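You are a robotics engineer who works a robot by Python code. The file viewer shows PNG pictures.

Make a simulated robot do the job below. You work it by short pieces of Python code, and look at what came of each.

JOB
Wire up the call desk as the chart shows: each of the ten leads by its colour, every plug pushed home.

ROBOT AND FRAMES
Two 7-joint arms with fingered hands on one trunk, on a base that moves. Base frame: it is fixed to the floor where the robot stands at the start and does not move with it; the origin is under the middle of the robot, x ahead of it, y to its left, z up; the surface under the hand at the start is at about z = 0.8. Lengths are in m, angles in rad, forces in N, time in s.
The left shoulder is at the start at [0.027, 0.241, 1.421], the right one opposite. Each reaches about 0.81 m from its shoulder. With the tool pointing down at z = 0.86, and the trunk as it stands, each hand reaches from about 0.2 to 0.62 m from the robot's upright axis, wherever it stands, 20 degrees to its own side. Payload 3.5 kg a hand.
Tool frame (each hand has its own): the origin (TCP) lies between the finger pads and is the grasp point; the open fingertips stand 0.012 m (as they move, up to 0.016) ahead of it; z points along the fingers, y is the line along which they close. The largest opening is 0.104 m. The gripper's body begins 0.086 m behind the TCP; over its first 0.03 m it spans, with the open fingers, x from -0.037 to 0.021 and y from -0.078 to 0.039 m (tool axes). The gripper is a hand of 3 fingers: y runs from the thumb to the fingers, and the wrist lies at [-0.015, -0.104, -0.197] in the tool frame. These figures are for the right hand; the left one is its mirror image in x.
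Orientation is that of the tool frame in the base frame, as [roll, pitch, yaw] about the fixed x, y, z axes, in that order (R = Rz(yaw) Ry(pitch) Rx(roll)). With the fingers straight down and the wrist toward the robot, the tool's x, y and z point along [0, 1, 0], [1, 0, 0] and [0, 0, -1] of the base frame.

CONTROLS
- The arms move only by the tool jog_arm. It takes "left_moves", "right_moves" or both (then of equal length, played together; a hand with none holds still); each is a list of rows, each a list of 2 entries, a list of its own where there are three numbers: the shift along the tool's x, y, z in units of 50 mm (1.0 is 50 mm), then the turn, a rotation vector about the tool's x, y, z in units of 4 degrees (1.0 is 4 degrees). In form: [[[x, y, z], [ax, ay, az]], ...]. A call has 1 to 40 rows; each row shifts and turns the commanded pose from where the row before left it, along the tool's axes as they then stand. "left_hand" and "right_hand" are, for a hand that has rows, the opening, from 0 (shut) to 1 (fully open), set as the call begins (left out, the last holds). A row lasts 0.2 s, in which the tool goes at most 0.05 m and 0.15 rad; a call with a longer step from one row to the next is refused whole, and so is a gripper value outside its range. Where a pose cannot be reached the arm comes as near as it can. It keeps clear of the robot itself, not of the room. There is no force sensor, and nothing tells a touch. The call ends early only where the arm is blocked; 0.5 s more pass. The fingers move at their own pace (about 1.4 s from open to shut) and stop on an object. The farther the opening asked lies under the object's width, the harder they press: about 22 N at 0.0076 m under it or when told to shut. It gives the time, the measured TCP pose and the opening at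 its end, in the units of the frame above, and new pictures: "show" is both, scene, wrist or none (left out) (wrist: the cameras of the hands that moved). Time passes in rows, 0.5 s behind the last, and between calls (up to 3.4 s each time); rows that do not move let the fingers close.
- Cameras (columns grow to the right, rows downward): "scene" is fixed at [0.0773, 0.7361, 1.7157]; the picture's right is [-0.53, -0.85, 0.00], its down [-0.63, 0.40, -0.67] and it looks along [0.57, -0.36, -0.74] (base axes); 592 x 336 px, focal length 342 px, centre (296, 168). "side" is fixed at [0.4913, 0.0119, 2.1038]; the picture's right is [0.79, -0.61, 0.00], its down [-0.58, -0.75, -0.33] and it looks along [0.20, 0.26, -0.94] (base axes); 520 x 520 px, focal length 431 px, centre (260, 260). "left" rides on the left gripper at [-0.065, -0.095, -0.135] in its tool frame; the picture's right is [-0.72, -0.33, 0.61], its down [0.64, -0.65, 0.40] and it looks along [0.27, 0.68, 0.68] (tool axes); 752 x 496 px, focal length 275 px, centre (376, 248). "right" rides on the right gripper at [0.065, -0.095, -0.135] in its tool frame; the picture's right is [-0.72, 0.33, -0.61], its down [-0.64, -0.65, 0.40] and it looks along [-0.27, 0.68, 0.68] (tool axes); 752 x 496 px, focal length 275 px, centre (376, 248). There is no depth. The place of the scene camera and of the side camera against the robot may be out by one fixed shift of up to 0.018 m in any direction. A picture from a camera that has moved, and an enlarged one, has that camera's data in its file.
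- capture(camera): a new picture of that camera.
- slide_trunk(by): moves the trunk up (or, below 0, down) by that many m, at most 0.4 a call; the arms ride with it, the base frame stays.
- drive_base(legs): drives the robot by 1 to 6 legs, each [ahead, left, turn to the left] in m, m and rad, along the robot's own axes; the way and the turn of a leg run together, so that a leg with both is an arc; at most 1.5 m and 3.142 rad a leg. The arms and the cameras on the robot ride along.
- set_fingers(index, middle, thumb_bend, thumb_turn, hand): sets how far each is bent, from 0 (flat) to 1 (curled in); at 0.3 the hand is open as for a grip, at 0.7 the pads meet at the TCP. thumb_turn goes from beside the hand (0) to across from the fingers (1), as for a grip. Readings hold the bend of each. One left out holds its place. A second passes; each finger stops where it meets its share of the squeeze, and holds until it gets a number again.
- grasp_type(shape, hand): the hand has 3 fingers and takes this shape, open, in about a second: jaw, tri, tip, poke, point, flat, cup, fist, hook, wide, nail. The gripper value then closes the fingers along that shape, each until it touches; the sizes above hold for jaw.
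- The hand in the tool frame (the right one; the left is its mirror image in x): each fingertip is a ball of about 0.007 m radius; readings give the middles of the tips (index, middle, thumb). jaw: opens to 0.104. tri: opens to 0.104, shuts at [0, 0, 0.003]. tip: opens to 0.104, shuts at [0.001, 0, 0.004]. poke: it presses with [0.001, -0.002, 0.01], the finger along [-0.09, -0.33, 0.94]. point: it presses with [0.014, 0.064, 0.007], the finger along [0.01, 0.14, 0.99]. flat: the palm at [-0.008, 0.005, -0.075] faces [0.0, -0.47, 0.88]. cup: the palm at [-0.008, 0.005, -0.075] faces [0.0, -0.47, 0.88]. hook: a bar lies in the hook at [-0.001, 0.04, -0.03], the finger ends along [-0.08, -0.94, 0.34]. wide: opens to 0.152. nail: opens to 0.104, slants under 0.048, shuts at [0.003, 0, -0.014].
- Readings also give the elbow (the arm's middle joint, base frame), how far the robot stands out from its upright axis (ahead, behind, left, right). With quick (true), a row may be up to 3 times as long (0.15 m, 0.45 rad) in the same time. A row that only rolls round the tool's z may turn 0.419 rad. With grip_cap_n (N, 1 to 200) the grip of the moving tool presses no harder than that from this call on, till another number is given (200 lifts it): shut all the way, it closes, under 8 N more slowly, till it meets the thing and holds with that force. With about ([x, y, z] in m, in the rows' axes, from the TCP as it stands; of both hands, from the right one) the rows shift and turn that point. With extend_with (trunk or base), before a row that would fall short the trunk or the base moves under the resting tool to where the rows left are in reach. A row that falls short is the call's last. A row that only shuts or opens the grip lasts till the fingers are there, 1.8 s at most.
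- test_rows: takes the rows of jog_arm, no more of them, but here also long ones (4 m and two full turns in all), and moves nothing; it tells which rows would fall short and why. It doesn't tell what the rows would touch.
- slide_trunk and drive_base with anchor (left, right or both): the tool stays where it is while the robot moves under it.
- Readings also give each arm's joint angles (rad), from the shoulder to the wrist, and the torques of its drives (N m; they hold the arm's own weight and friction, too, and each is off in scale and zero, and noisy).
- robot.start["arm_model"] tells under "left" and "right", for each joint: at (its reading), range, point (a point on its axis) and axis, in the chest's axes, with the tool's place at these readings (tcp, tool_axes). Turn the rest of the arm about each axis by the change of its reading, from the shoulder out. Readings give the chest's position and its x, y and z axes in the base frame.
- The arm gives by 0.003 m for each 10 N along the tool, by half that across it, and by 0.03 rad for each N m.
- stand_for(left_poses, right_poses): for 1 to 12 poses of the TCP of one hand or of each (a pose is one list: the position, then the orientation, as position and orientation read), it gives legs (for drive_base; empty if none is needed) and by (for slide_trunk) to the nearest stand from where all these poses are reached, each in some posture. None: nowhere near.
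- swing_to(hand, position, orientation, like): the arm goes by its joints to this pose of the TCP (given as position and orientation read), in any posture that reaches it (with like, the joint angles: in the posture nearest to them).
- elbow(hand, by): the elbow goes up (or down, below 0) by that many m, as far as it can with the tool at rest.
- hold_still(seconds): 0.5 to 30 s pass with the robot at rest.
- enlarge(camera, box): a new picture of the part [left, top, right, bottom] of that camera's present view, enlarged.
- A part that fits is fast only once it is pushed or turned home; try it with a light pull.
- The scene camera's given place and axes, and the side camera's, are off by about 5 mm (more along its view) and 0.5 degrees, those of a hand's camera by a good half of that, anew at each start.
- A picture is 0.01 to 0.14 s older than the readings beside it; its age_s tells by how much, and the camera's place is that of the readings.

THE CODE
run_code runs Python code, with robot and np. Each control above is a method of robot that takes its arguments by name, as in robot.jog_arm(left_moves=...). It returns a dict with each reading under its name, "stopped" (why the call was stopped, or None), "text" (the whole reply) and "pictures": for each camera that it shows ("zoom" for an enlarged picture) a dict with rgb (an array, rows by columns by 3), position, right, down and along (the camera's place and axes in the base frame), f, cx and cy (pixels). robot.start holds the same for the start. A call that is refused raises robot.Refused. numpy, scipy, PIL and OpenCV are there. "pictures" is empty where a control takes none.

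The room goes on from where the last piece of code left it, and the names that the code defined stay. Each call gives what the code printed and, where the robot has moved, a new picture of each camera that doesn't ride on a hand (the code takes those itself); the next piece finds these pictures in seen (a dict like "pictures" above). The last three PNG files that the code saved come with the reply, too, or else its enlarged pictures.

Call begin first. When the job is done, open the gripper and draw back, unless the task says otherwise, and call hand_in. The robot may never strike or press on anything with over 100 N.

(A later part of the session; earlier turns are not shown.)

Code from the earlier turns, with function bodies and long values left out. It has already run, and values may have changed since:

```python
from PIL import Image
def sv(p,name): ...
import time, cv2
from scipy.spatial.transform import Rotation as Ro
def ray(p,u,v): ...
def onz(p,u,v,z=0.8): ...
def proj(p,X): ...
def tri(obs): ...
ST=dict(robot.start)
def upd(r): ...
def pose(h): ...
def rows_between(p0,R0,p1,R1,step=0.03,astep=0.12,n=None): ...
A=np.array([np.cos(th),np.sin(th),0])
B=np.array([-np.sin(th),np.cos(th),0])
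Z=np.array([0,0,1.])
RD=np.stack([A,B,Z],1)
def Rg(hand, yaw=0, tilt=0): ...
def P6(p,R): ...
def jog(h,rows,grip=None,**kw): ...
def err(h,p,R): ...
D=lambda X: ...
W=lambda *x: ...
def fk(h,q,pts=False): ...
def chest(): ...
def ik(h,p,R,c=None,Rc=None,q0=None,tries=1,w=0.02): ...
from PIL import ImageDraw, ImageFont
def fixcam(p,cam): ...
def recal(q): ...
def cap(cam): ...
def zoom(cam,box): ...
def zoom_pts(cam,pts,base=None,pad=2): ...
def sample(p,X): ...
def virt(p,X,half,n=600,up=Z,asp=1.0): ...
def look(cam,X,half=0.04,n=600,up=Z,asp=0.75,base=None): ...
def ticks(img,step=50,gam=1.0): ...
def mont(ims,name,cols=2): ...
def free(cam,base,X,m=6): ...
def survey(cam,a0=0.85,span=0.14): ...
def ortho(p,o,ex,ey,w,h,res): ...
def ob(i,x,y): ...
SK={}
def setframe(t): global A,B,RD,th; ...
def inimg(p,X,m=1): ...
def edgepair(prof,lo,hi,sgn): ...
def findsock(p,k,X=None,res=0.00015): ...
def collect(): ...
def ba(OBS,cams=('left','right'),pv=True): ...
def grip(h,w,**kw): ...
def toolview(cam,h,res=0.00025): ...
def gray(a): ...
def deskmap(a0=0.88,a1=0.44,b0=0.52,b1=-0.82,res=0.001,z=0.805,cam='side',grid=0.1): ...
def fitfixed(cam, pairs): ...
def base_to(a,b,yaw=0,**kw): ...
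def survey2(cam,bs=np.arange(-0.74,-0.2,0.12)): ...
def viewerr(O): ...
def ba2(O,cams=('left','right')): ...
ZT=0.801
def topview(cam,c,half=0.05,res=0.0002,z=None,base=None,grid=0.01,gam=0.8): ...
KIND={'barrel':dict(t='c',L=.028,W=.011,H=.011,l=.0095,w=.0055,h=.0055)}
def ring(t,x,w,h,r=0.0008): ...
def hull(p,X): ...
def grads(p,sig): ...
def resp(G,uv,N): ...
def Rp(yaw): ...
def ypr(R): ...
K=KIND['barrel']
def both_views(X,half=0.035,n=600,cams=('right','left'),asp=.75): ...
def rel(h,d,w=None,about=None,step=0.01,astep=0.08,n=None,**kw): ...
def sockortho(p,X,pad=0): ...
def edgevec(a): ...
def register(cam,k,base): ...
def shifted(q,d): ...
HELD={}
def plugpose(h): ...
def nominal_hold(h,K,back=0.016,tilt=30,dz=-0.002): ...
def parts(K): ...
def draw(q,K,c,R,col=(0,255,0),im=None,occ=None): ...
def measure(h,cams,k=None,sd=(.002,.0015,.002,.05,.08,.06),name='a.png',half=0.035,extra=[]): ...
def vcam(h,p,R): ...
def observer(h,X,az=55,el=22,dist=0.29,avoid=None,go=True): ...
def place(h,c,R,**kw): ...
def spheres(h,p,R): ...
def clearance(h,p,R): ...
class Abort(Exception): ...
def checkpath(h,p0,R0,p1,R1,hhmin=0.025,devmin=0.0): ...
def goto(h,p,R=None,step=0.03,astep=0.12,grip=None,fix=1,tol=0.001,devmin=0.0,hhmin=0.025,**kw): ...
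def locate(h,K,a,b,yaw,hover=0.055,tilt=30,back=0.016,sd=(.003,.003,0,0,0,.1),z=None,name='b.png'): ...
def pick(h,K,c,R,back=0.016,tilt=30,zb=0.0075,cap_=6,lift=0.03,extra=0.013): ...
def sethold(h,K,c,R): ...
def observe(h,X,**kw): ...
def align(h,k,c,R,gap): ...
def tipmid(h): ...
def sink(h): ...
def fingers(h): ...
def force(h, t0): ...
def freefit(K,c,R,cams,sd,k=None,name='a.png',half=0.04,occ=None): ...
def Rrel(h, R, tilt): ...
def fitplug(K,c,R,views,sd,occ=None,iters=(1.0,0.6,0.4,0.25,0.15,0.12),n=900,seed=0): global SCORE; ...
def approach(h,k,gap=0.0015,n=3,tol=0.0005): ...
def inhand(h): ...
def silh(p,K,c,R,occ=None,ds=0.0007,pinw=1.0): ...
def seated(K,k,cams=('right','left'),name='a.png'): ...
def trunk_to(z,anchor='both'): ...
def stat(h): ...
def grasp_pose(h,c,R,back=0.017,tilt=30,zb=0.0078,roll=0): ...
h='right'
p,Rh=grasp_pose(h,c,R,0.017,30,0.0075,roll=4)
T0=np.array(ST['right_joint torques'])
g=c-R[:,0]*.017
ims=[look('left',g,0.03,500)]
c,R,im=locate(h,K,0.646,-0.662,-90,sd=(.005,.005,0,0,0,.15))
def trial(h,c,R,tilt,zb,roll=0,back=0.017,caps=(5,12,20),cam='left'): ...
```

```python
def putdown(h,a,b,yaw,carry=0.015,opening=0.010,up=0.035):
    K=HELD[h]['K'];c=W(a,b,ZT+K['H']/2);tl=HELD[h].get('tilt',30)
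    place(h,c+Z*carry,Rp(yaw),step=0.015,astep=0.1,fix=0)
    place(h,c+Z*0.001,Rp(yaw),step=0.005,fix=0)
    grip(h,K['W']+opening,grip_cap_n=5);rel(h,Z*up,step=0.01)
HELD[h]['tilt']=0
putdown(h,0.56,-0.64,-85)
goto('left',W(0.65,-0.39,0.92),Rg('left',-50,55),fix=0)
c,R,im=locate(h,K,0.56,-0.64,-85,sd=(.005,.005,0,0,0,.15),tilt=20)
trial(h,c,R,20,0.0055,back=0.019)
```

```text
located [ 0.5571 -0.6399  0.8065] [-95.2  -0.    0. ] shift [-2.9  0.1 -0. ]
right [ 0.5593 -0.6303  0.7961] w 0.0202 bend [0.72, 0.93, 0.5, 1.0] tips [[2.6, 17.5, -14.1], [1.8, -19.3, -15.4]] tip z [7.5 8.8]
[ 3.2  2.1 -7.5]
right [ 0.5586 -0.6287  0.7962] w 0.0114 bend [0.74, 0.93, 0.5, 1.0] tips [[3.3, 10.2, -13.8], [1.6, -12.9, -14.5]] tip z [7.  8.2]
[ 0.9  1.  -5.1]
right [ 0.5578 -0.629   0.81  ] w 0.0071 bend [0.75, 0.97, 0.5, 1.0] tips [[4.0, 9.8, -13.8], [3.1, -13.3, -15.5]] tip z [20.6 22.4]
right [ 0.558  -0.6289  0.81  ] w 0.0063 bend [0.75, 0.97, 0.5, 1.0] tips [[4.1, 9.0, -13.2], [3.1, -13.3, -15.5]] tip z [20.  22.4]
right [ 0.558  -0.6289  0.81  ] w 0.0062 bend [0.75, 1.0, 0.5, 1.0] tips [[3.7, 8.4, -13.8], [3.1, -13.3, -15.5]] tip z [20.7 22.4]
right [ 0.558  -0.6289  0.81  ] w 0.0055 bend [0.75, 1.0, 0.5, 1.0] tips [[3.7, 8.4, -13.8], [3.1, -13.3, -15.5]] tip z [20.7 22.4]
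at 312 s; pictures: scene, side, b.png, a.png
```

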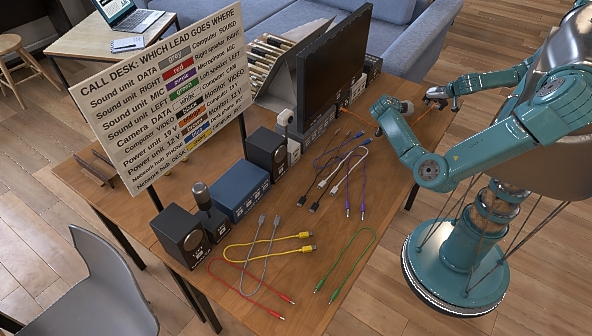

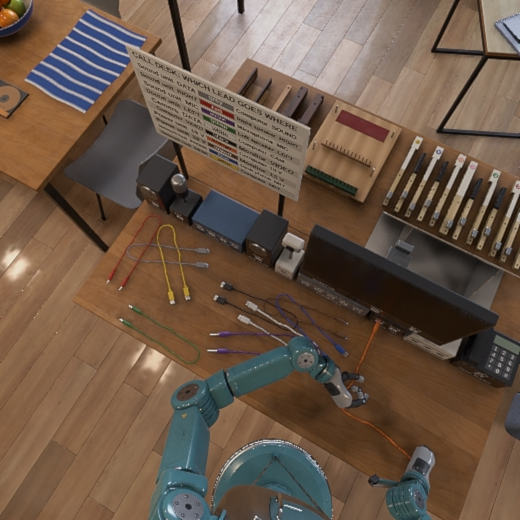

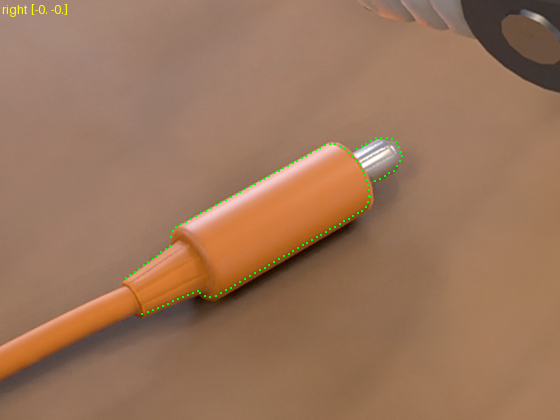

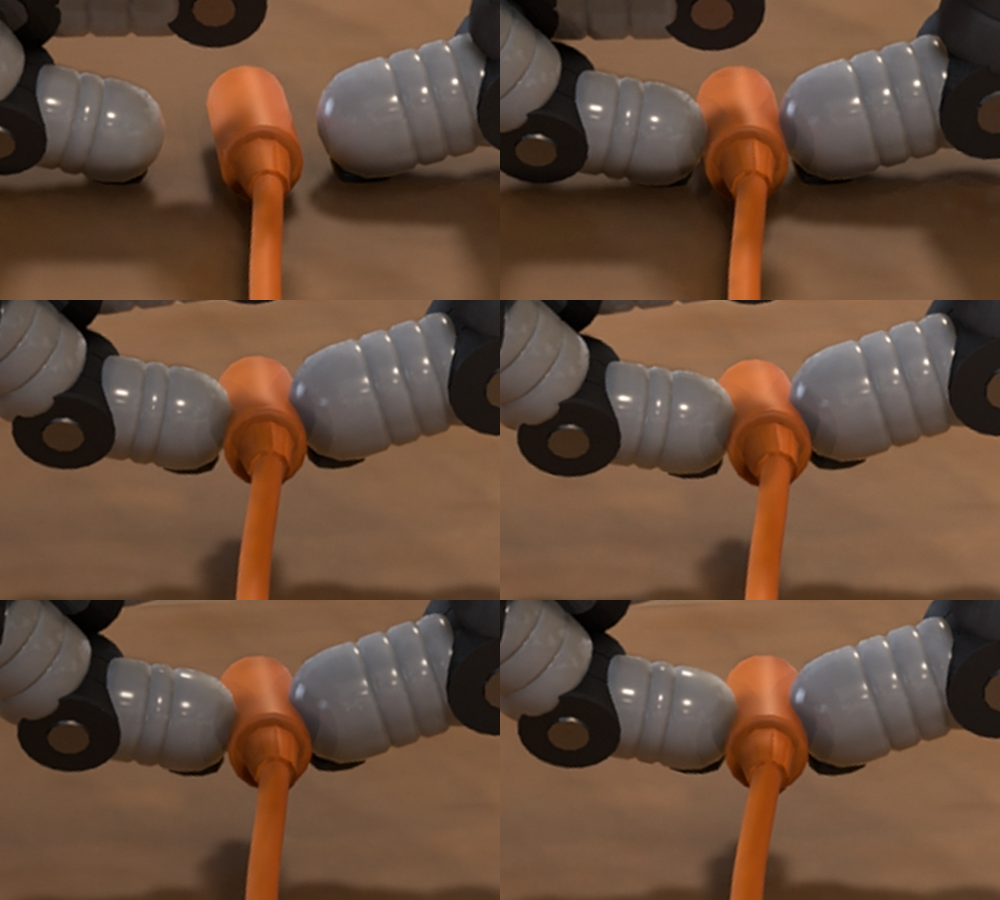

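```python
HELD[h]['tilt']=20
putdown(h,0.545,-0.635,-90)
goto('right',W(0.60,-0.68,0.95),Rg('right',-30,30),fix=0)
goto('left',W(0.66,-0.48,0.99),Rg('left',-20,40),fix=0)
def plugtop(cam,a,b,yaw,z,res=0.00016):
    c=W(a,b,z);R=Rp(yaw);o=c-R[:,0]*0.048+R[:,1]*0.015;p=zoom_pts(cam,[o,o+R[:,0]*.085,o-R[:,1]*.03,o+R[:,0]*.085-R[:,1]*.03])
    im=Image.fromarray((255*(ortho(p,o,R[:,0],-R[:,1],0.085,0.03,res)/255.)**.7).astype(np.uint8));d=ImageDraw.Draw(im)
    for x in range(-45,37,5):
        for y in range(-10,11,5):
            u,v=(x+48)*1e-3/res,(15-y)*1e-3/res;d.ellipse([u-1,v-1,u+1,v+1],fill='red' if x==0 or y==0 else 'cyan')
    return im
L=[('blue',0.7325,-0.319,-106),('yellow',0.621,0.214,-137),('grey',0.7635,0.1835,-68),('white',0.674,-0.001,90),('black',0.692,0.095,93),('purple',0.556,0.011,118),('green',0.539,0.306,88),('red',0.578,0.373,180),('brown',0.773,-0.301,-87)]
mont([plugtop('side',a,b,y,ZT+0.007) for n,a,b,y in L],'a.png',2)
```

```text
at 320 s; pictures: scene, side, a.png
```

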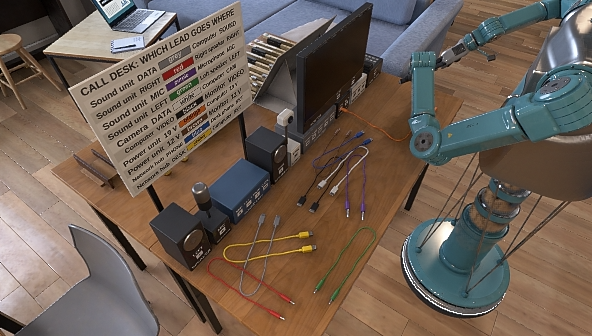

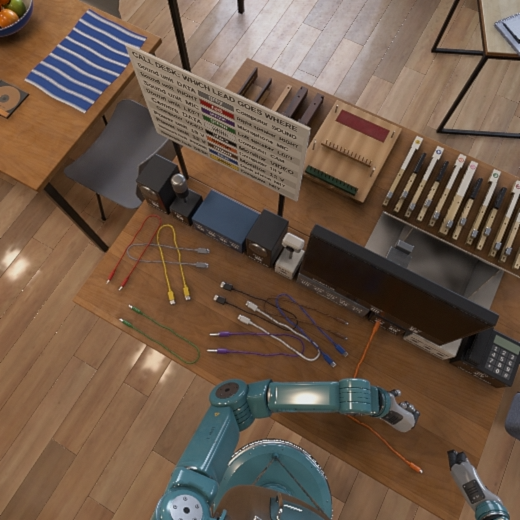

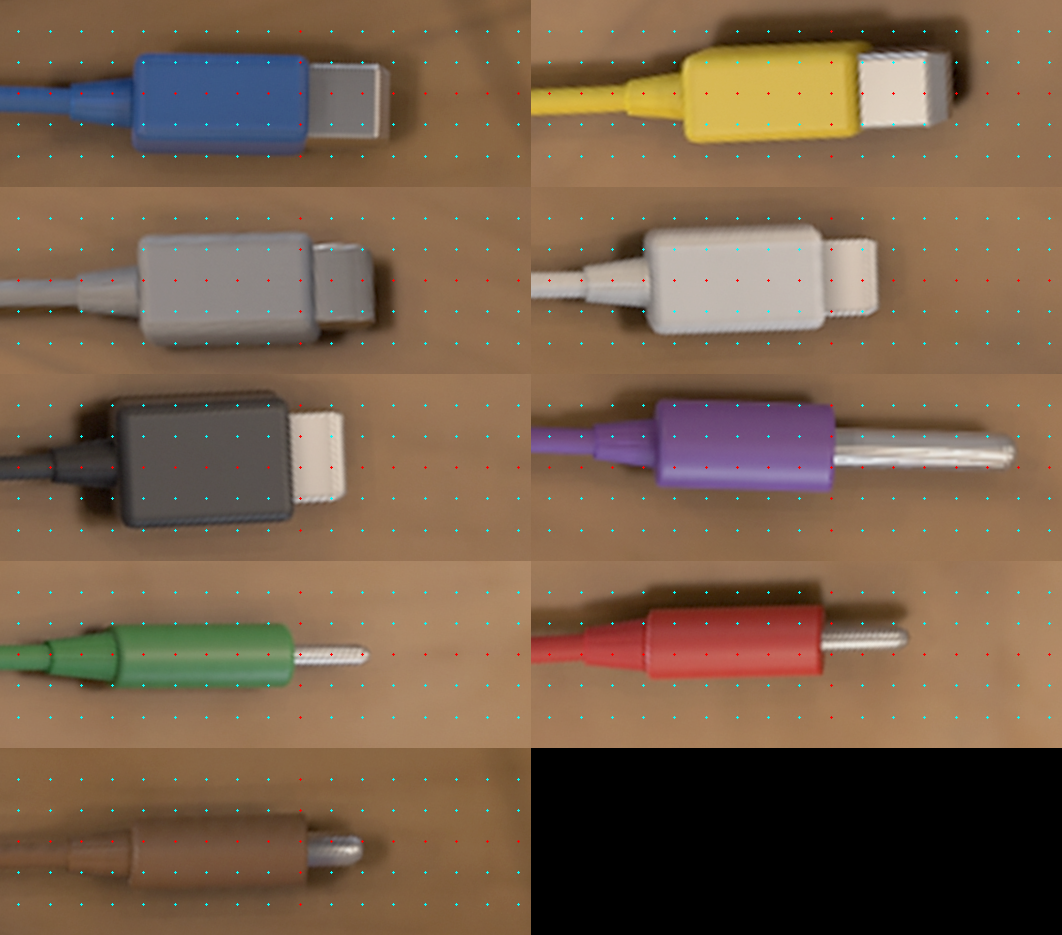

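```python
BT=(.0076,.0052,.01)
KIND.update(net=dict(t='b',L=.028,W=.015,H=.012,l=.0135,w=.0117,h=.008,boot=BT,e=.001),usb=dict(t='b',L=.028,W=.016,H=.010,l=.009,w=.012,h=.0045,boot=BT,e=.001),
 hdmi=dict(t='b',L=.028,W=.020,H=.011,l=.009,w=.014,h=.0045,boot=BT,e=.001),mic=dict(t='c',L=.028,W=.014,H=.014,l=.030,w=.00635,h=.00635,boot=BT),jack=dict(t='c',L=.028,W=.010,H=.010,l=.0135,w=.0035,h=.0035,boot=BT))
def chest_at(a,b,cz):
    off=np.interp(cz,[1.05,1.144,1.222,1.267,1.42],[0.10,0.0676,0.039,0.032,0.0065])
    return W(a+off,b,cz),RD@Ro.from_euler('y',np.arcsin(off/0.342)).as_matrix()
QN={'right':np.array([0.754,0.9,-0.836,1.8,0.9,-0.9,-0.7]),'left':np.array([0.681,0.9,-0.8,1.8,0.9,-0.9,-0.8])}
def reach(h,p,R,b,cz,a=0.19):
    c,Rc=chest_at(a,b,cz);q=QN[h];R0=Rg(h,0,30);w=Ro.from_matrix(R0.T@R).as_rotvec()
    for s in((0.5,1) if np.linalg.norm(w)>1 else (1,)): q,e,m=ik(h,p,R0@Ro.from_rotvec(w*s).as_matrix(),c,Rc,q0=q)
    return round(float(min(m,q[3]-0.5)),2) if e<0.01 else -1
def stands(T,bs,czs=(1.15,1.22,1.3),a=0.19):
    for cz in czs: print(cz,' | '.join('%.2f:%s'%(b,[reach(h,p,R,b,cz,a) for h,p,R in T]) for b in bs))
stands([('right',W(0.773,-0.285,0.81),Rg('right',-87,15)),('right',W(0.70,-0.55,0.81),Rg('right',-30,15))],[-0.25,-0.15,-0.05])
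goto('right',W(0.62,-0.62,0.97),Rg('right',-20,30),fix=0)
goto('left',W(0.62,-0.2,0.99),Rg('left',0,35),fix=0)
base_to(0.19,-0.15);trunk_to(1.22)
upd(robot.grasp_type(shape='tip',hand='right'))
goto('right',W(0.72,-0.31,0.92),Rg('right',-60,25),fix=0)
c,R,im=locate('right',K,0.773,-0.302,-87,tilt=20)
```

```text
1.15 -0.25:[0.55, 0.65] | -0.15:[0.59, 0.86] | -0.05:[0.67, 0.8]
1.22 -0.25:[0.45, 0.9] | -0.15:[0.72, 0.89] | -0.05:[0.79, 0.49]
1.3 -0.25:[0.08, 0.79] | -0.15:[0.48, 0.53] | -0.05:[0.62, -0.25]
base at [ 0.1949 -0.1516] 0.5
chest [ 0.2325 -0.1536  1.2219]
located [ 0.7721 -0.3035  0.8065] [-85.4   0.    0. ] shift [-0.9 -1.5  0. ]
at 332 s; pictures: scene, side, b.png
```

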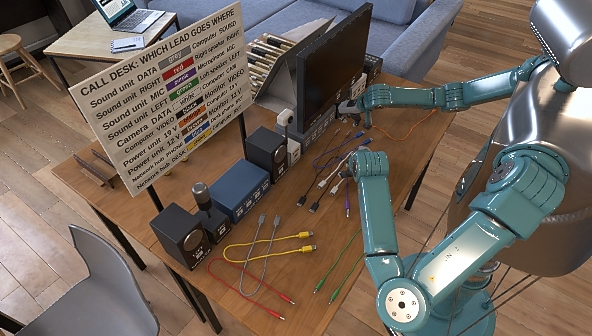

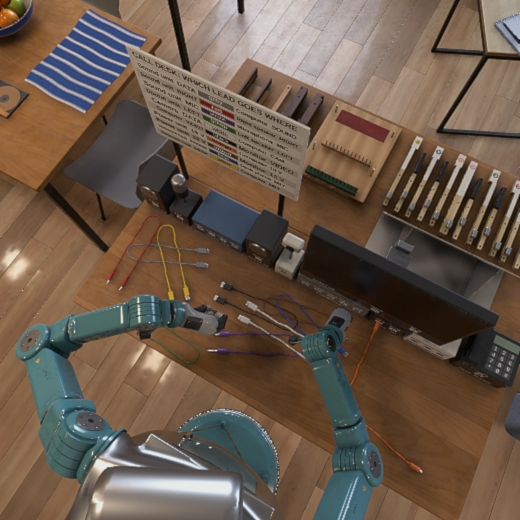

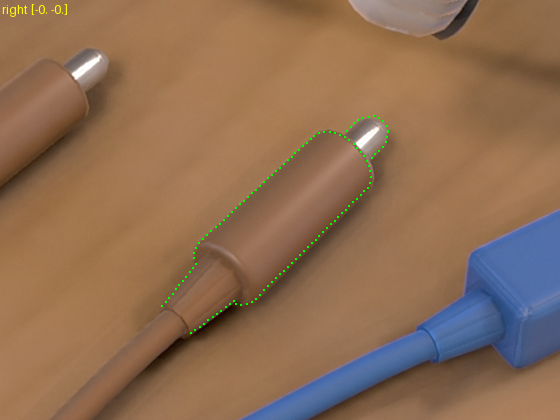

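```python
def pick(h,K,c,R,back=0.017,tilt=20,zb=0.0058,cap_=5,lift=0.02,extra=0.010,roll=0):
    p,Rh=grasp_pose(h,c,R,back,tilt,zb,roll)
    goto(h,p+Z*0.018,Rh,grip=(K['W']+extra)/0.104,grip_cap_n=cap_);T0=np.array(ST[h+'_joint torques'])
    goto(h,p,Rh,step=0.006,fix=0);F=force(h,T0)
    if F[2]>-2.0: rel(h,-Z*0.0015);F=force(h,T0)
    print('down F',F);stat(h)
    grip(h,0,grip_cap_n=cap_);sethold(h,K,c,R);HELD[h]['tilt']=tilt
    rel(h,Z*0.006,step=0.002)
    if lift>0.006: rel(h,Z*(lift-0.006),step=0.008)
    stat(h)
    if not inhand(h): raise Abort('not held')
h='right'
pick(h,K,c,R,back=0.014,tilt=8,zb=0.007,cap_=4,lift=0.02,extra=0.009)
v=look(h,pose(h)[0],0.035,500)
rel(h,Z*0.055-A*0.02,step=0.02)
place(h,W(0.735,-0.55,0.875),Rp(-50),step=0.03,fix=0);stat(h)
print(inhand(h))
if inhand(h): putdown(h,0.74,-0.57,-40)
else: grip(h,0.024)
goto('right',W(0.62,-0.55,0.98),Rg('right',-10,30),fix=0)
mont([v],'b.png');deskmap(a0=0.88,a1=0.45,b0=0.15,b1=-0.8,res=0.0008).save('a.png')
```

```text
down F [-1.5 -0.1 -3.1]
right [ 0.7717 -0.2891  0.812 ] w 0.0232 bend [0.63, 0.93, 0.62, 1.0] tips [[-0.1, 17.4, 2.7], [0.0, -17.2, 3.5]] tip z [8.3 7.6]
right [ 0.772  -0.2894  0.8303] w 0.0138 bend [0.67, 0.98, 0.66, 1.0] tips [[1.5, 11.6, 2.6], [-0.6, -11.5, 2.0]] tip z [26.5 27.5]
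right [ 0.7267 -0.54    0.882 ] w 0.0 bend [0.68, 0.97, 0.7, 1.0] tips [[0.8, 6.1, 3.7], [0.4, -5.3, 4.1]] tip z [77.3 76.9]
False
at 345 s; pictures: scene, side, b.png, a.png
```

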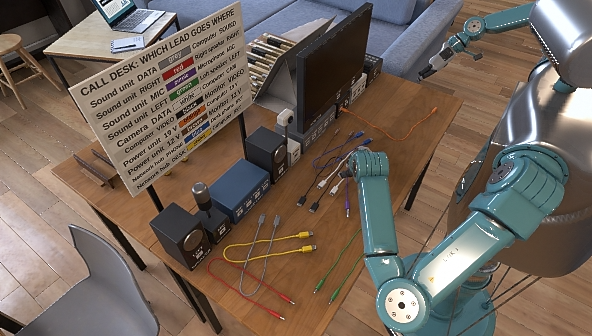

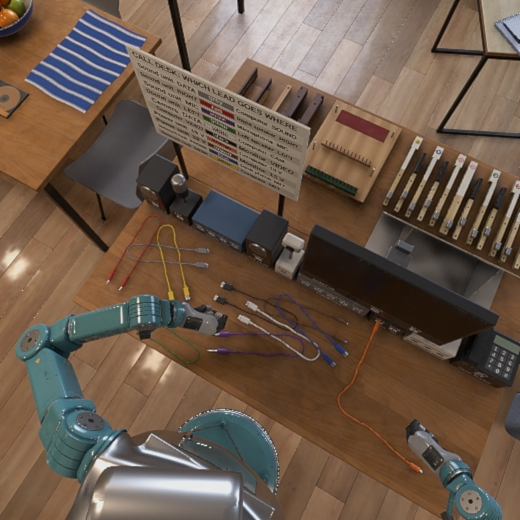

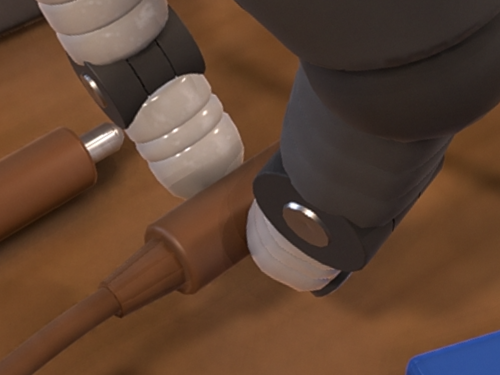

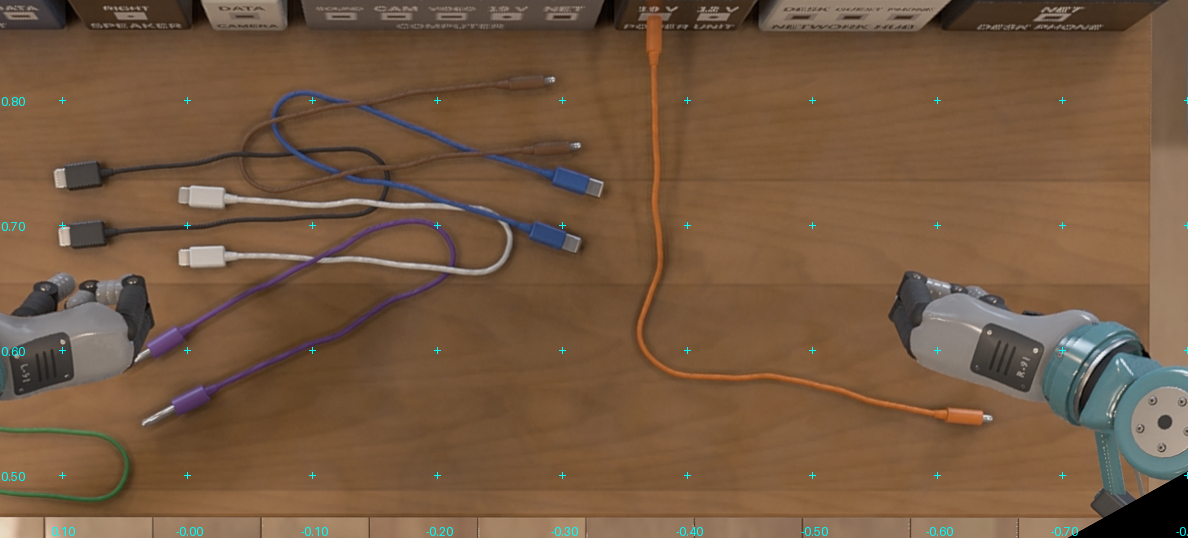

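```python
Kn=KIND['net']
goto('right',W(0.68,-0.33,0.92),Rg('right',-70,25),fix=0)
c,R,im=locate('right',Kn,0.688,-0.303,-106,tilt=25)
goto('left',W(0.74,-0.05,0.93),Rg('left',-25,50),fix=0)
def fitdims(K,c,R,vs,keys,sd=(.001,.001,.001,0,0,.02),steps=(0.001,0.0005)):
    K=dict(K)
    def sc(K):
        c0=c.copy();c0[2]=ZT+K['H']/2;c1,R1=fitplug(K,c0,R,vs,sd,iters=(.5,.3,.2,.15),n=400);tot=0;n=0
        for p in vs:
            S,N,Wt=silh(p,K,c1,R1);r=resp(grads(p,1.2),(proj(p,c1+S@R1.T)+p['off'])[None],N[None])[0];tot+=r@Wt;n+=Wt.sum()
        return tot/n,c1,R1
    best=sc(K)
    for st in steps:
        for q in keys:
            for sg in(1,-1):
                imp=False
                while True:
                    K2=dict(K);K2[q]=K[q]+sg*st
                    if K['t']=='c' and q in 'Ww': K2['H' if q=='W' else 'h']=K2[q]
                    s=sc(K2)
                    if s[0]>best[0]: K,best,imp=K2,s,True
                    else: break
                if imp: break
    print({q:round(K[q]*1e3,1) for q in keys},best[0]);return K,best[1],best[2]
vs=[look(cam,c-R[:,0]*.012,0.035,560) for cam in('right','left')]
for v in vs: v['sh']=0.0006
t0=time.time();K2,c2,R2=fitdims(Kn,c,R,vs,['H','W','l']);print(time.time()-t0,D(c2),ypr(R2))
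mont([draw(v,K2,c2,R2) for v in vs],'a.png')
```

```text
located [ 0.6859 -0.3019  0.807 ] [-109.8    0.    -0. ] shift [-2.1  1.1 -0. ]
{'H': 12.0, 'W': 13.0, 'l': 12.0} 0.2311444715672057
9.048370838165283 [ 0.6858 -0.3018  0.8085] [-110.3    0.    -0. ]
at 352 s; pictures: scene, side, b.png, a.png
```

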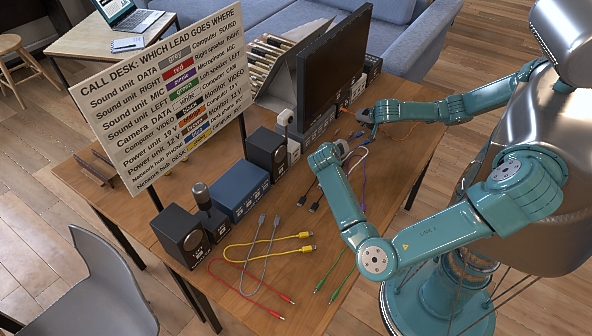

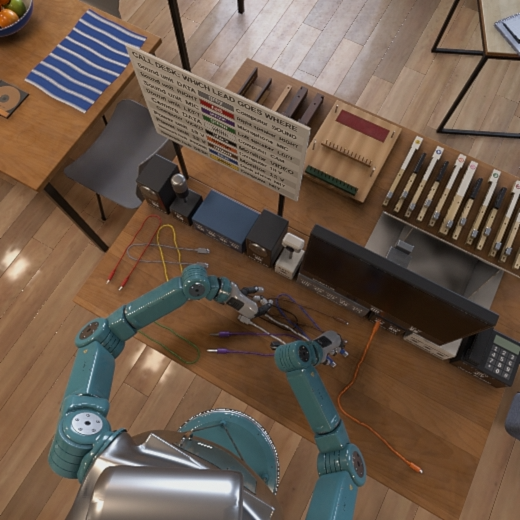

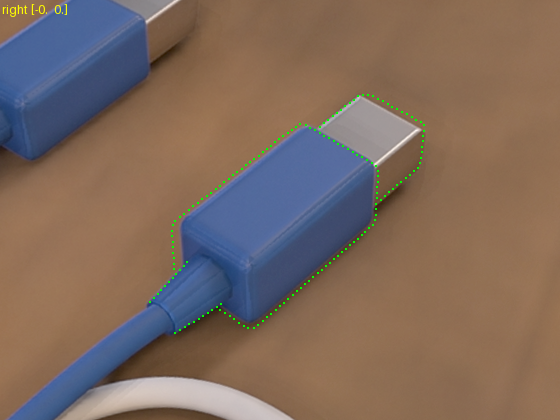

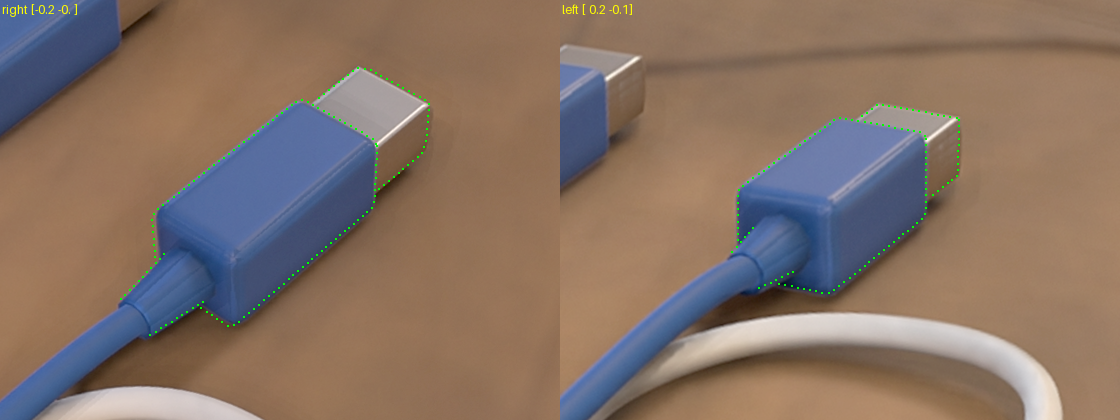

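```python
Kn.update(W=0.0138,H=0.012,l=0.0128,e=0.0009)
c,R=c2,R2
pick(h,Kn,c,R,back=0.017,tilt=25,zb=0.007,cap_=6,lift=0.02,extra=0.010)
ims=[]
for F in(6,20):
    grip(h,0,grip_cap_n=F);upd(robot.hold_still(seconds=3));stat(h)
    if not inhand(h): print('lost');break
    c,R,vs=measure(h,['right','left'],None,sd=(.002,.002,.002,.06,.06,.06),name=None);print(F,sink(h));ims+=[draw(v,Kn,c,R,occ=fingers(h)) for v in vs]
mont(ims,'a.png')
```

```text
down F [-1.2  2.1 -5.2]
right [ 0.6922 -0.2853  0.8126] w 0.0241 bend [0.6, 0.93, 0.61, 1.0] tips [[0.4, 19.6, 4.1], [-0.4, -20.2, 3.1]] tip z [7.7 9. ]
right [ 0.6914 -0.2849  0.8302] w 0.007 bend [0.65, 0.97, 0.66, 1.0] tips [[1.4, 12.6, 4.8], [-0.2, -13.1, 3.5]] tip z [24.2 26.2]
right [ 0.6914 -0.2849  0.8302] w 0.007 bend [0.65, 0.97, 0.66, 1.0] tips [[1.4, 12.6, 4.8], [-0.2, -13.1, 3.5]] tip z [24.2 26.2]
 
 plug [ 0.6871 -0.3042  0.8248] ypr [-108.2   -0.7   -2. ] moved mm [ 2.5 -2.1 -0.9] in hand [-15.4   2.6  13.2]
6 (array([-18.5,  -2.3,   1.1]), np.float64(25.8))
right [ 0.6913 -0.2849  0.8302] w 0.0044 bend [0.64, 1.0, 0.67, 1.0] tips [[0.8, 11.8, 4.8], [-0.3, -12.0, 2.8]] tip z [24.5 26.8]
 
 plug [ 0.6871 -0.3046  0.8246] ypr [-110.5   -0.6   -3.4] moved mm [ 0.1 -0.4 -0.2] in hand [-15.7   2.9  13.5]
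20 (array([-18.6,  -3.2,   1.7]), np.float64(23.9))
at 364 s; pictures: scene, side, a.png
```

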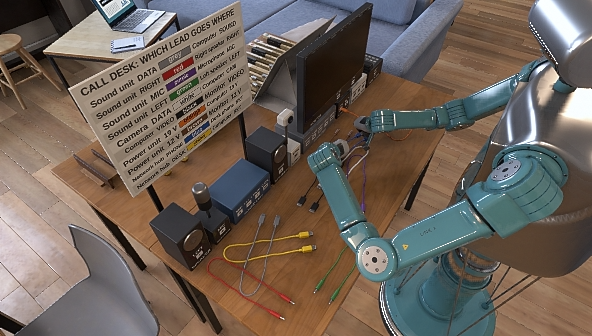

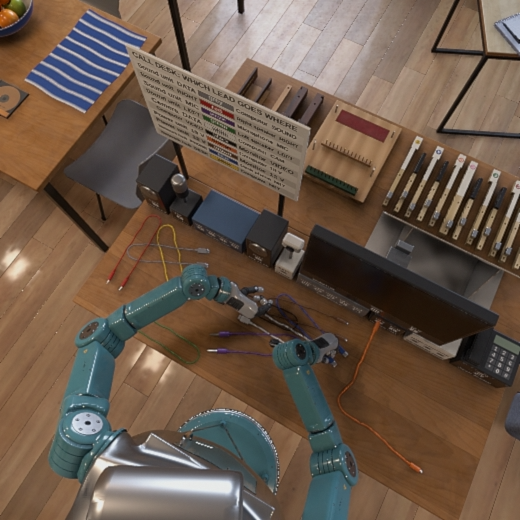

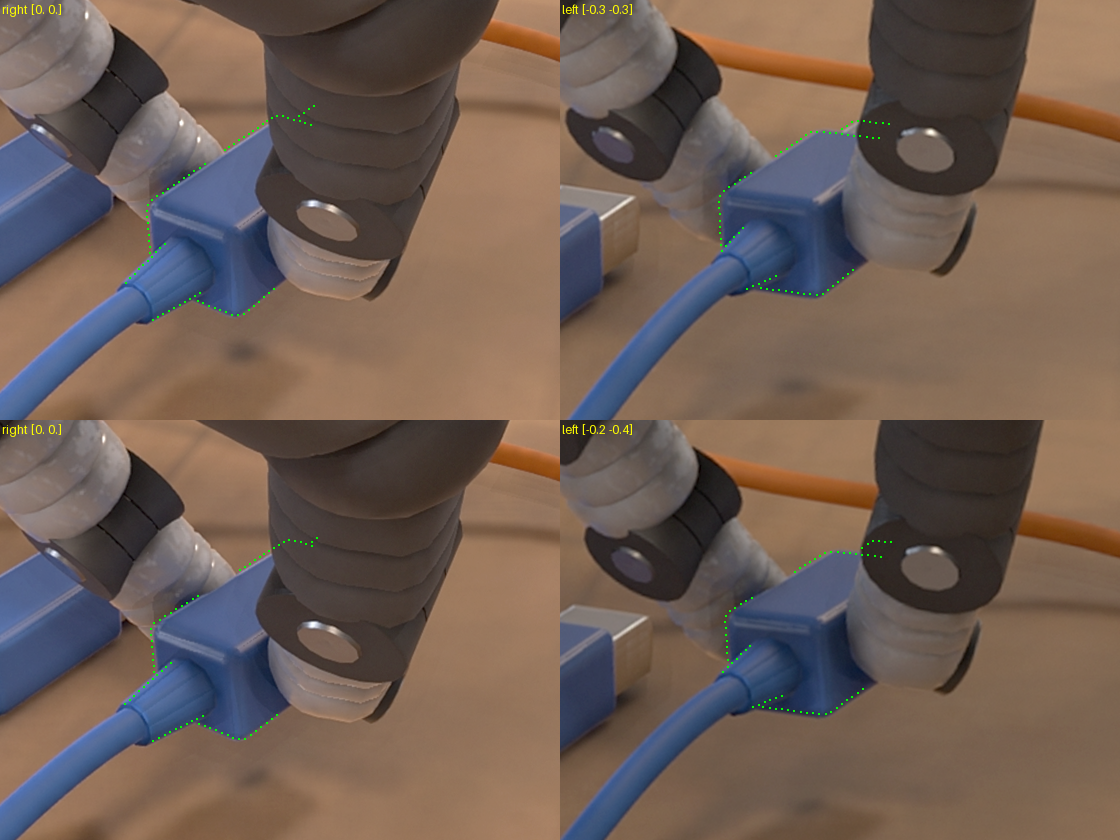

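```python
grip(h,0,grip_cap_n=10)
goto('left',W(0.64,0.05,0.98),Rg('left',0,35),fix=0)
place(h,W(0.68,-0.36,0.865),Rp(-100),step=0.015,fix=0)
place(h,W(0.69,-0.56,0.86),Rp(-70),step=0.015,fix=0);stat(h)
putdown(h,0.70,-0.60,-65)
goto('right',W(0.62,-0.55,0.98),Rg('right',-30,30),fix=0)
deskmap(a0=0.88,a1=0.45,b0=0.15,b1=-0.8,res=0.0008).save('a.png')
```

```text
right [ 0.6799 -0.5412  0.8647] w 0.0049 bend [0.64, 0.99, 0.67, 1.0] tips [[-0.1, 12.1, 4.3], [0.2, -11.9, 3.4]] tip z [60.6 59.9]
at 379 s; pictures: scene, side, a.png
```

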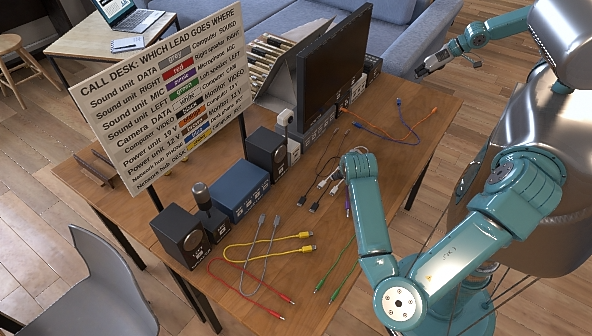

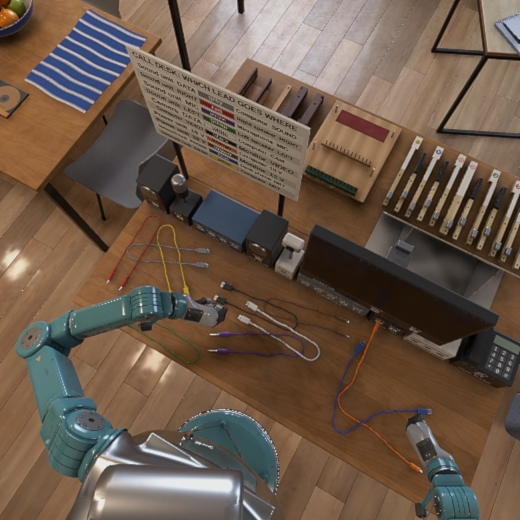

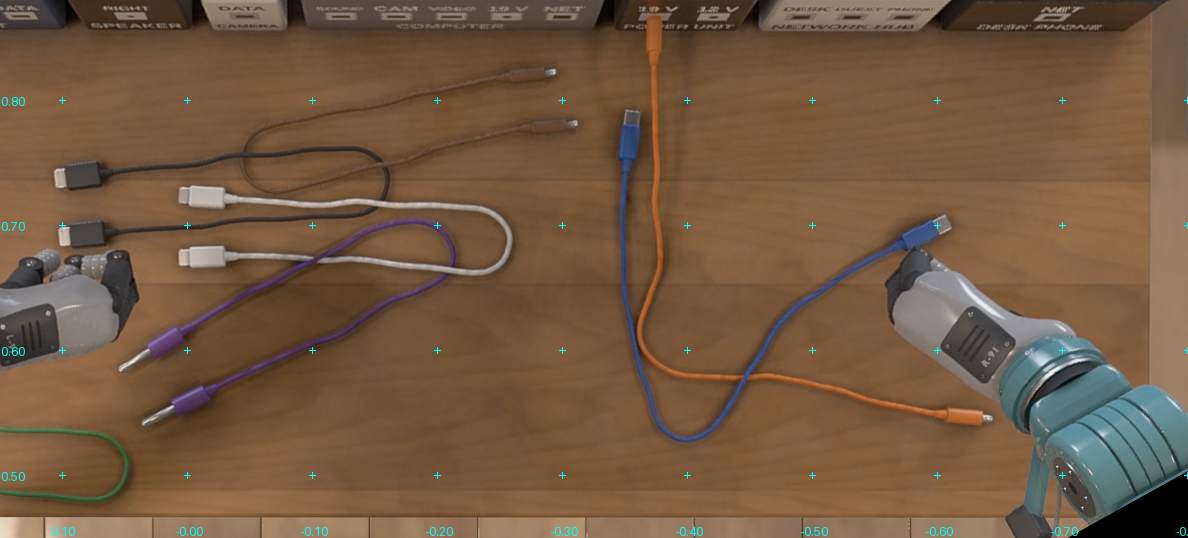

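```python
stands([('right',W(0.69,-0.585,0.81),Rg('right',-65,25)),('right',W(0.84,-0.679,0.845),Rg('right',0,25)),('left',W(0.775,-0.565,0.917),Rg('left',-15,50))],[-0.45,-0.55,-0.65],(1.17,1.22))
base_to(0.19,-0.55)
goto('right',W(0.66,-0.66,0.92),Rg('right',-50,25),fix=0)
c,R,im=locate('right',Kn,0.701,-0.599,-64,tilt=25)
pick(h,Kn,c,R,back=0.018,tilt=25,zb=0.007,cap_=6,lift=0.03)
grip(h,0,grip_cap_n=10)
k='pNET'
place(h,SK[k]-A*0.07+Z*0.005,RD,step=0.015,astep=0.08,fix=0);stat(h)
trunk_to(1.17)
observe('left',SK[k])
grip(h,0,grip_cap_n=20)
c,R,vs=measure(h,['right','left'],None,sd=(.002,.002,.002,.06,.08,.08));print(sink(h))
```

```text
1.17 -0.45:[0.5, 0.57, 0.59] | -0.55:[0.42, 0.63, 0.83] | -0.65:[0.34, 0.54, 0.75]
1.22 -0.45:[0.65, 0.25, 0.55] | -0.55:[0.57, 0.34, 0.8] | -0.65:[0.29, 0.21, 0.92]
base at [ 0.187  -0.5581] 1.1
located [ 0.6956 -0.5982  0.807 ] [-64.5   0.   -0. ] shift [-5.4  0.8  0. ]
down F [ 0.3  0.5 -2.4]
right [ 0.6858 -0.5816  0.8128] w 0.0226 bend [0.6, 0.93, 0.61, 1.0] tips [[-0.3, 17.8, 3.9], [0.3, -19.2, 3.3]] tip z [8.4 8.7]
right [ 0.6865 -0.5809  0.839 ] w 0.0056 bend [0.65, 0.97, 0.65, 1.0] tips [[1.1, 10.7, 4.9], [-0.9, -13.5, 3.3]] tip z [33.1 35.4]
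right [ 0.7667 -0.678   0.8507] w 0.006 bend [0.65, 0.99, 0.66, 1.0] tips [[1.0, 11.3, 5.1], [1.5, -13.8, 3.3]] tip z [44.7 46. ]
chest [ 0.2438 -0.5541  1.1709]
 
 plug [ 0.7856 -0.681   0.8455] ypr [-5.9  2.9 -3.1] moved mm [-0.6 -1.8  0. ] in hand [-15.2  -3.1  12.4]
(array([-18.2,  -0.6,   1.5]), np.float64(23.1))
at 402 s; pictures: scene, side, b.png, a.png
```

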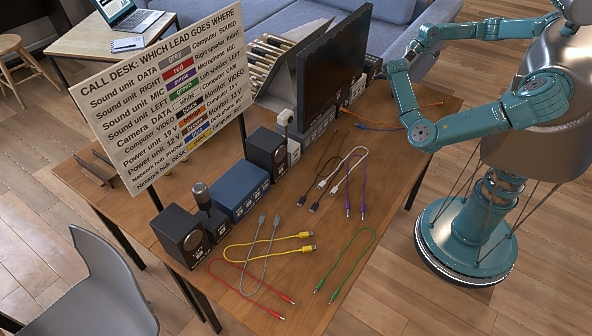

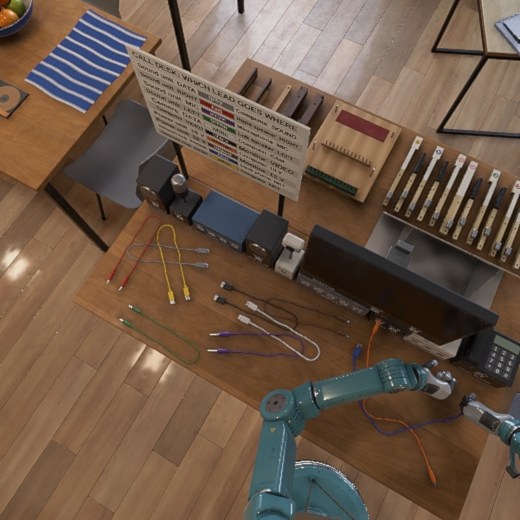

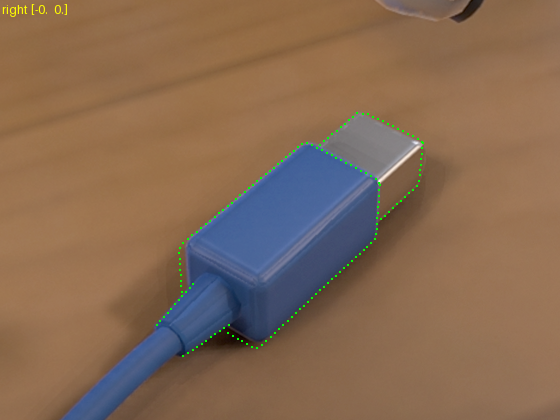

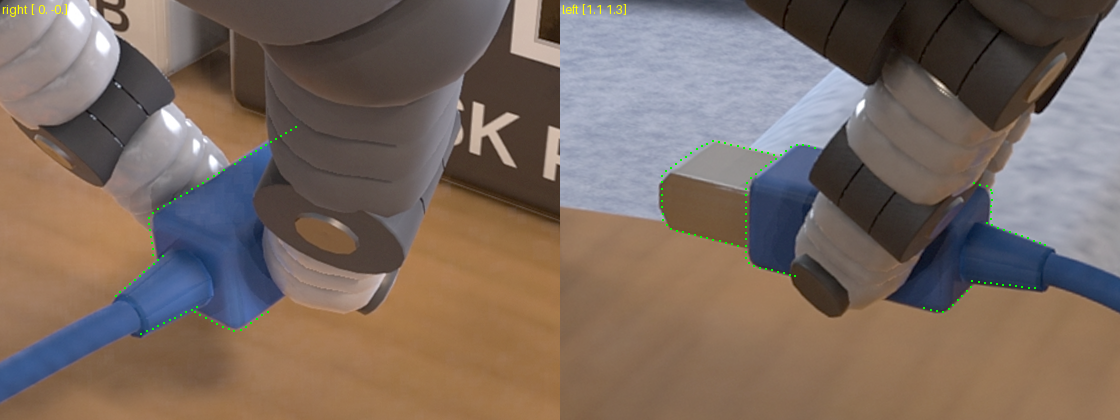

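```python
def other(h): return 'left' if h=='right' else 'right'
def push(h,d,lat=np.zeros(3)):
    rel(h,A*d+lat,step=0.0015);F=force(h,TQ[h]);print(' pushed %.1f F'%(d*1e3),F,'w',ST[h+'_gripper_width']);return F
TQ={}
def start_in(h,k,depth=0.004):
    K=HELD[h]['K'];c,R,e=approach(h,k,gap=0.0018);TQ[h]=np.array(ST[h+'_joint torques'])
    if np.hypot(e[1],e[2])>0.0011: raise Abort('not aligned')
    F=push(h,depth-e[0],-B*e[1]-Z*e[2])
    c,R,vs=measure(h,[h,other(h)],k,sd=(.002,.001,.001,.02,.03,.03),name='b.png');print(sink(h));return c,R,F
c,R,F=start_in(h,k)
```

```text
reg right [-0.8 -1.1] 0.40 reg left [1.  1.8] 0.76 
 plug [ 0.8361 -0.6776  0.8415] ypr [ 0.4  1.  -1.6] moved mm [-0.8 -1.4 -0.6] in hand [-14.1  -4.5  12.6]
 tip-socket mm [-6.44  1.06  0.68] shoulder [-19.24   0.97   0.46]
 reg right [-0.2  0.3] 0.35 reg left [1.  1.8] 0.72 
 plug [ 0.8411 -0.6778  0.8414] ypr [ 2.3  0.7 -0.6] moved mm [2.  1.6 0.6] in hand [-16.3  -3.   12.9]
 tip-socket mm [-1.47  1.27  0.52] shoulder [-14.26   0.75   0.36]
 reg right [-0.  -0.1] 0.33 reg left [1.1 1.9] 0.72 
 plug [ 0.8406 -0.6798  0.8409] ypr [ 0.1  0.2 -0.3] moved mm [-0.4 -0.3  1. ] in hand [-16.3  -3.2  11.8]
 tip-socket mm [-1.96 -1.14 -0.02] shoulder [-14.76  -1.17  -0.08]
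 reg right [-0.1  0. ] 0.33 reg left [1.  1.8] 0.71 
 plug [ 0.8414 -0.6788  0.8403] ypr [ 0.5  0.3 -1.1] moved mm [-0.8 -0.4  0.8] in hand [-15.8  -3.5  10.7]
 tip-socket mm [-1.17 -0.09 -0.7 ] shoulder [-13.96  -0.22  -0.75]
 pushed 5.2 F [ 3.3  1.7 -1.5] w 0.0065
 reg right [ 0.4 -0.1] 0.31 reg left [1.  1.9] 0.70 
 plug [ 0.8459 -0.6789  0.8411] ypr [-0.1 -0.9 -1.2] moved mm [ 0.1 -0.8 -1.6] in hand [-15.3  -4.4  12.1]
 tip-socket mm [ 3.3  -0.37 -0.18] shoulder [-9.5  -0.34  0.03]
(array([-18.6,   1.3,   1.8]), np.float64(23.2))
at 408 s; pictures: scene, side, a.png, b.png
```

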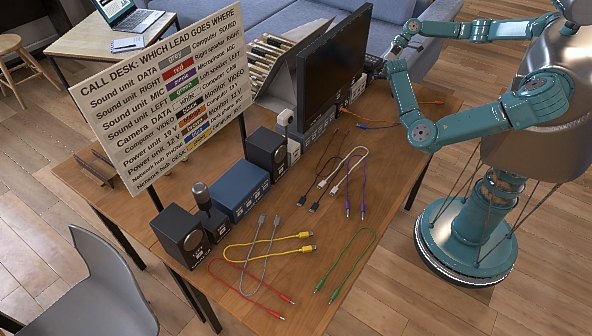

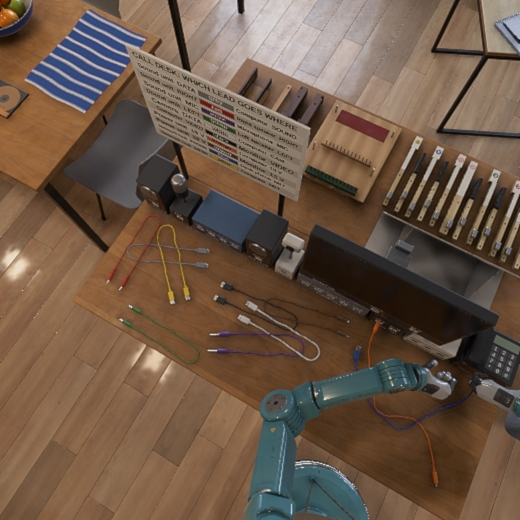

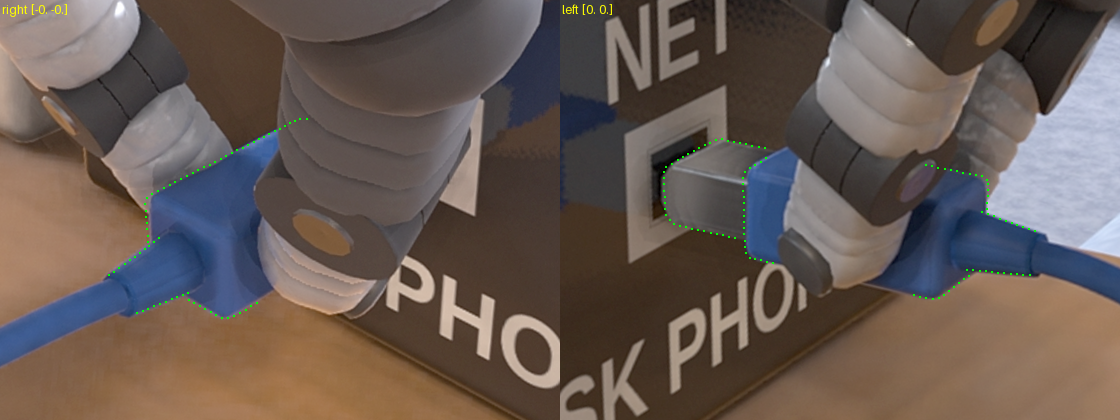

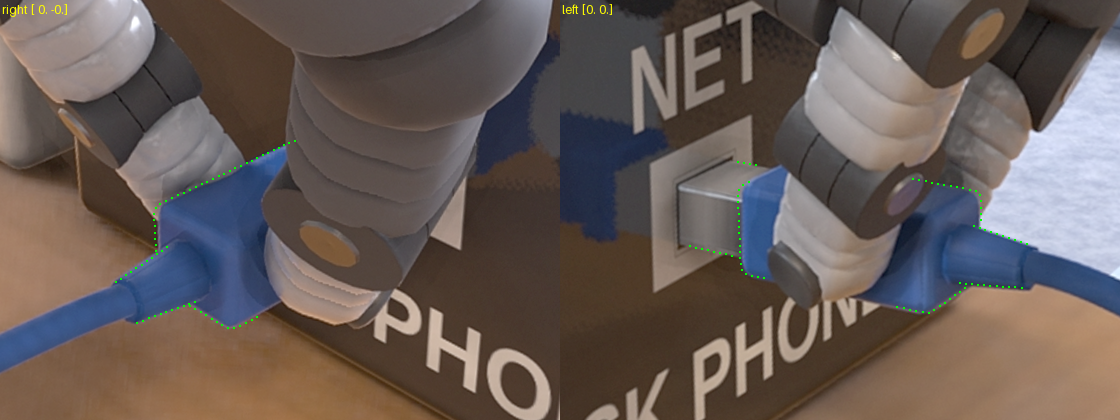

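```python
def gapnow(h,k,name='a.png'):
    c,R,vs=measure(h,[h,other(h)],k,sd=(.002,.0006,.0006,.015,.02,.02),name=name);return -D(c-SK[k])[0]
def home(h,k,gap,Fmin=12,Fmax=26):
    F=push(h,gap+0.003)
    for i in range(4):
        K=HELD[h]['K'];c,R=plugpose(h)
        if D(c-SK[k])[0]>-0.0005: sethold(h,K,SK[k]-A*0.0005,RD)
        g=gapnow(h,k)
        if (g<0.0008 and F[0]>=Fmin) or F[0]>Fmax or not inhand(h): break
        F=push(h,max(0.002,min(g+0.0015,0.006)))
    return g,F
g,F=home(h,k,0.0095)
for i in range(3):
    F=push(h,-0.003)
    if F[0]<-2.5: break
sethold(h,Kn,SK[k]-A*0.0005,RD);print('after pull gap',gapnow(h,k,'b.png'))
```

```text
pushed 12.5 F [15.5  1.3 -2.1] w 0.0054
 reg right [ 1.4 -1.2] 0.33 reg left [-0.7  0.2] 0.61 
 plug [ 0.8512 -0.6782  0.8409] ypr [-4.3 -0.6 -1.4] moved mm [-2.7  1.7  0.3] in hand [-12.9  -2.6  11.1]
 tip-socket mm [ 8.57 -0.55 -0.28] shoulder [-4.19  0.4  -0.14]
 pushed 5.7 F [20.1  3.  -3.1] w 0.0056
 reg right [-0.7 -1.2] 0.33 reg left [-0.7  0.1] 0.57 
 plug [ 0.8524 -0.6779  0.8407] ypr [-3.6 -1.5 -0.5] moved mm [-2.5  0.7 -0.3] in hand [-10.   -3.   11.5]
 tip-socket mm [ 9.78 -0.09 -0.69] shoulder [-2.99  0.71 -0.34]
 pushed 4.5 F [22.8  3.8 -3.9] w 0.0057
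 reg right [-1.5  1.1] 0.33 reg left [ 0.2 -0.8] 0.53 
 plug [ 0.8522 -0.6775  0.8409] ypr [-4.1 -1.1 -0.6] moved mm [-2.6  1.1 -0.1] in hand [-7.3 -2.4  9.3]
 tip-socket mm [ 9.66  0.2  -0.38] shoulder [-3.1   1.12 -0.14]
 pushed 4.6 F [24.3  3.7 -3.2] w 0.0057
 reg right [ 0.6 -1.6] 0.35 reg left [ 0.2 -0.8] 0.50 
 plug [ 0.8529 -0.6785  0.8405] ypr [-4.2 -1.7 -0.4] moved mm [-2.   0.1 -0.5] in hand [-3.2 -4.3 10.4]
 tip-socket mm [10.3  -0.88 -0.89] shoulder [-2.46  0.07 -0.51]
 pushed 4.0 F [30.   3.  -1.5] w 0.0057
 pushed -3.0 F [24.   2.9 -2.8] w 0.0057
 pushed -3.0 F [16.5  1.  -1.9] w 0.0057
 pushed -3.0 F [12.9  1.  -1.5] w 0.0056
 reg right [0.3 0. ] 0.37 reg left [0.1 0.4] 0.50 
 plug [ 0.8526 -0.678   0.8407] ypr [-3.4 -1.6 -0.9] moved mm [-2.3  0.6 -0.3] in hand [-2.7 -3.5  8.8]
 tip-socket mm [10.02 -0.13 -0.65] shoulder [-2.76  0.63 -0.3 ]
after pull gap 0.0027573522400895136
at 416 s; pictures: scene, side, a.png, b.png
```

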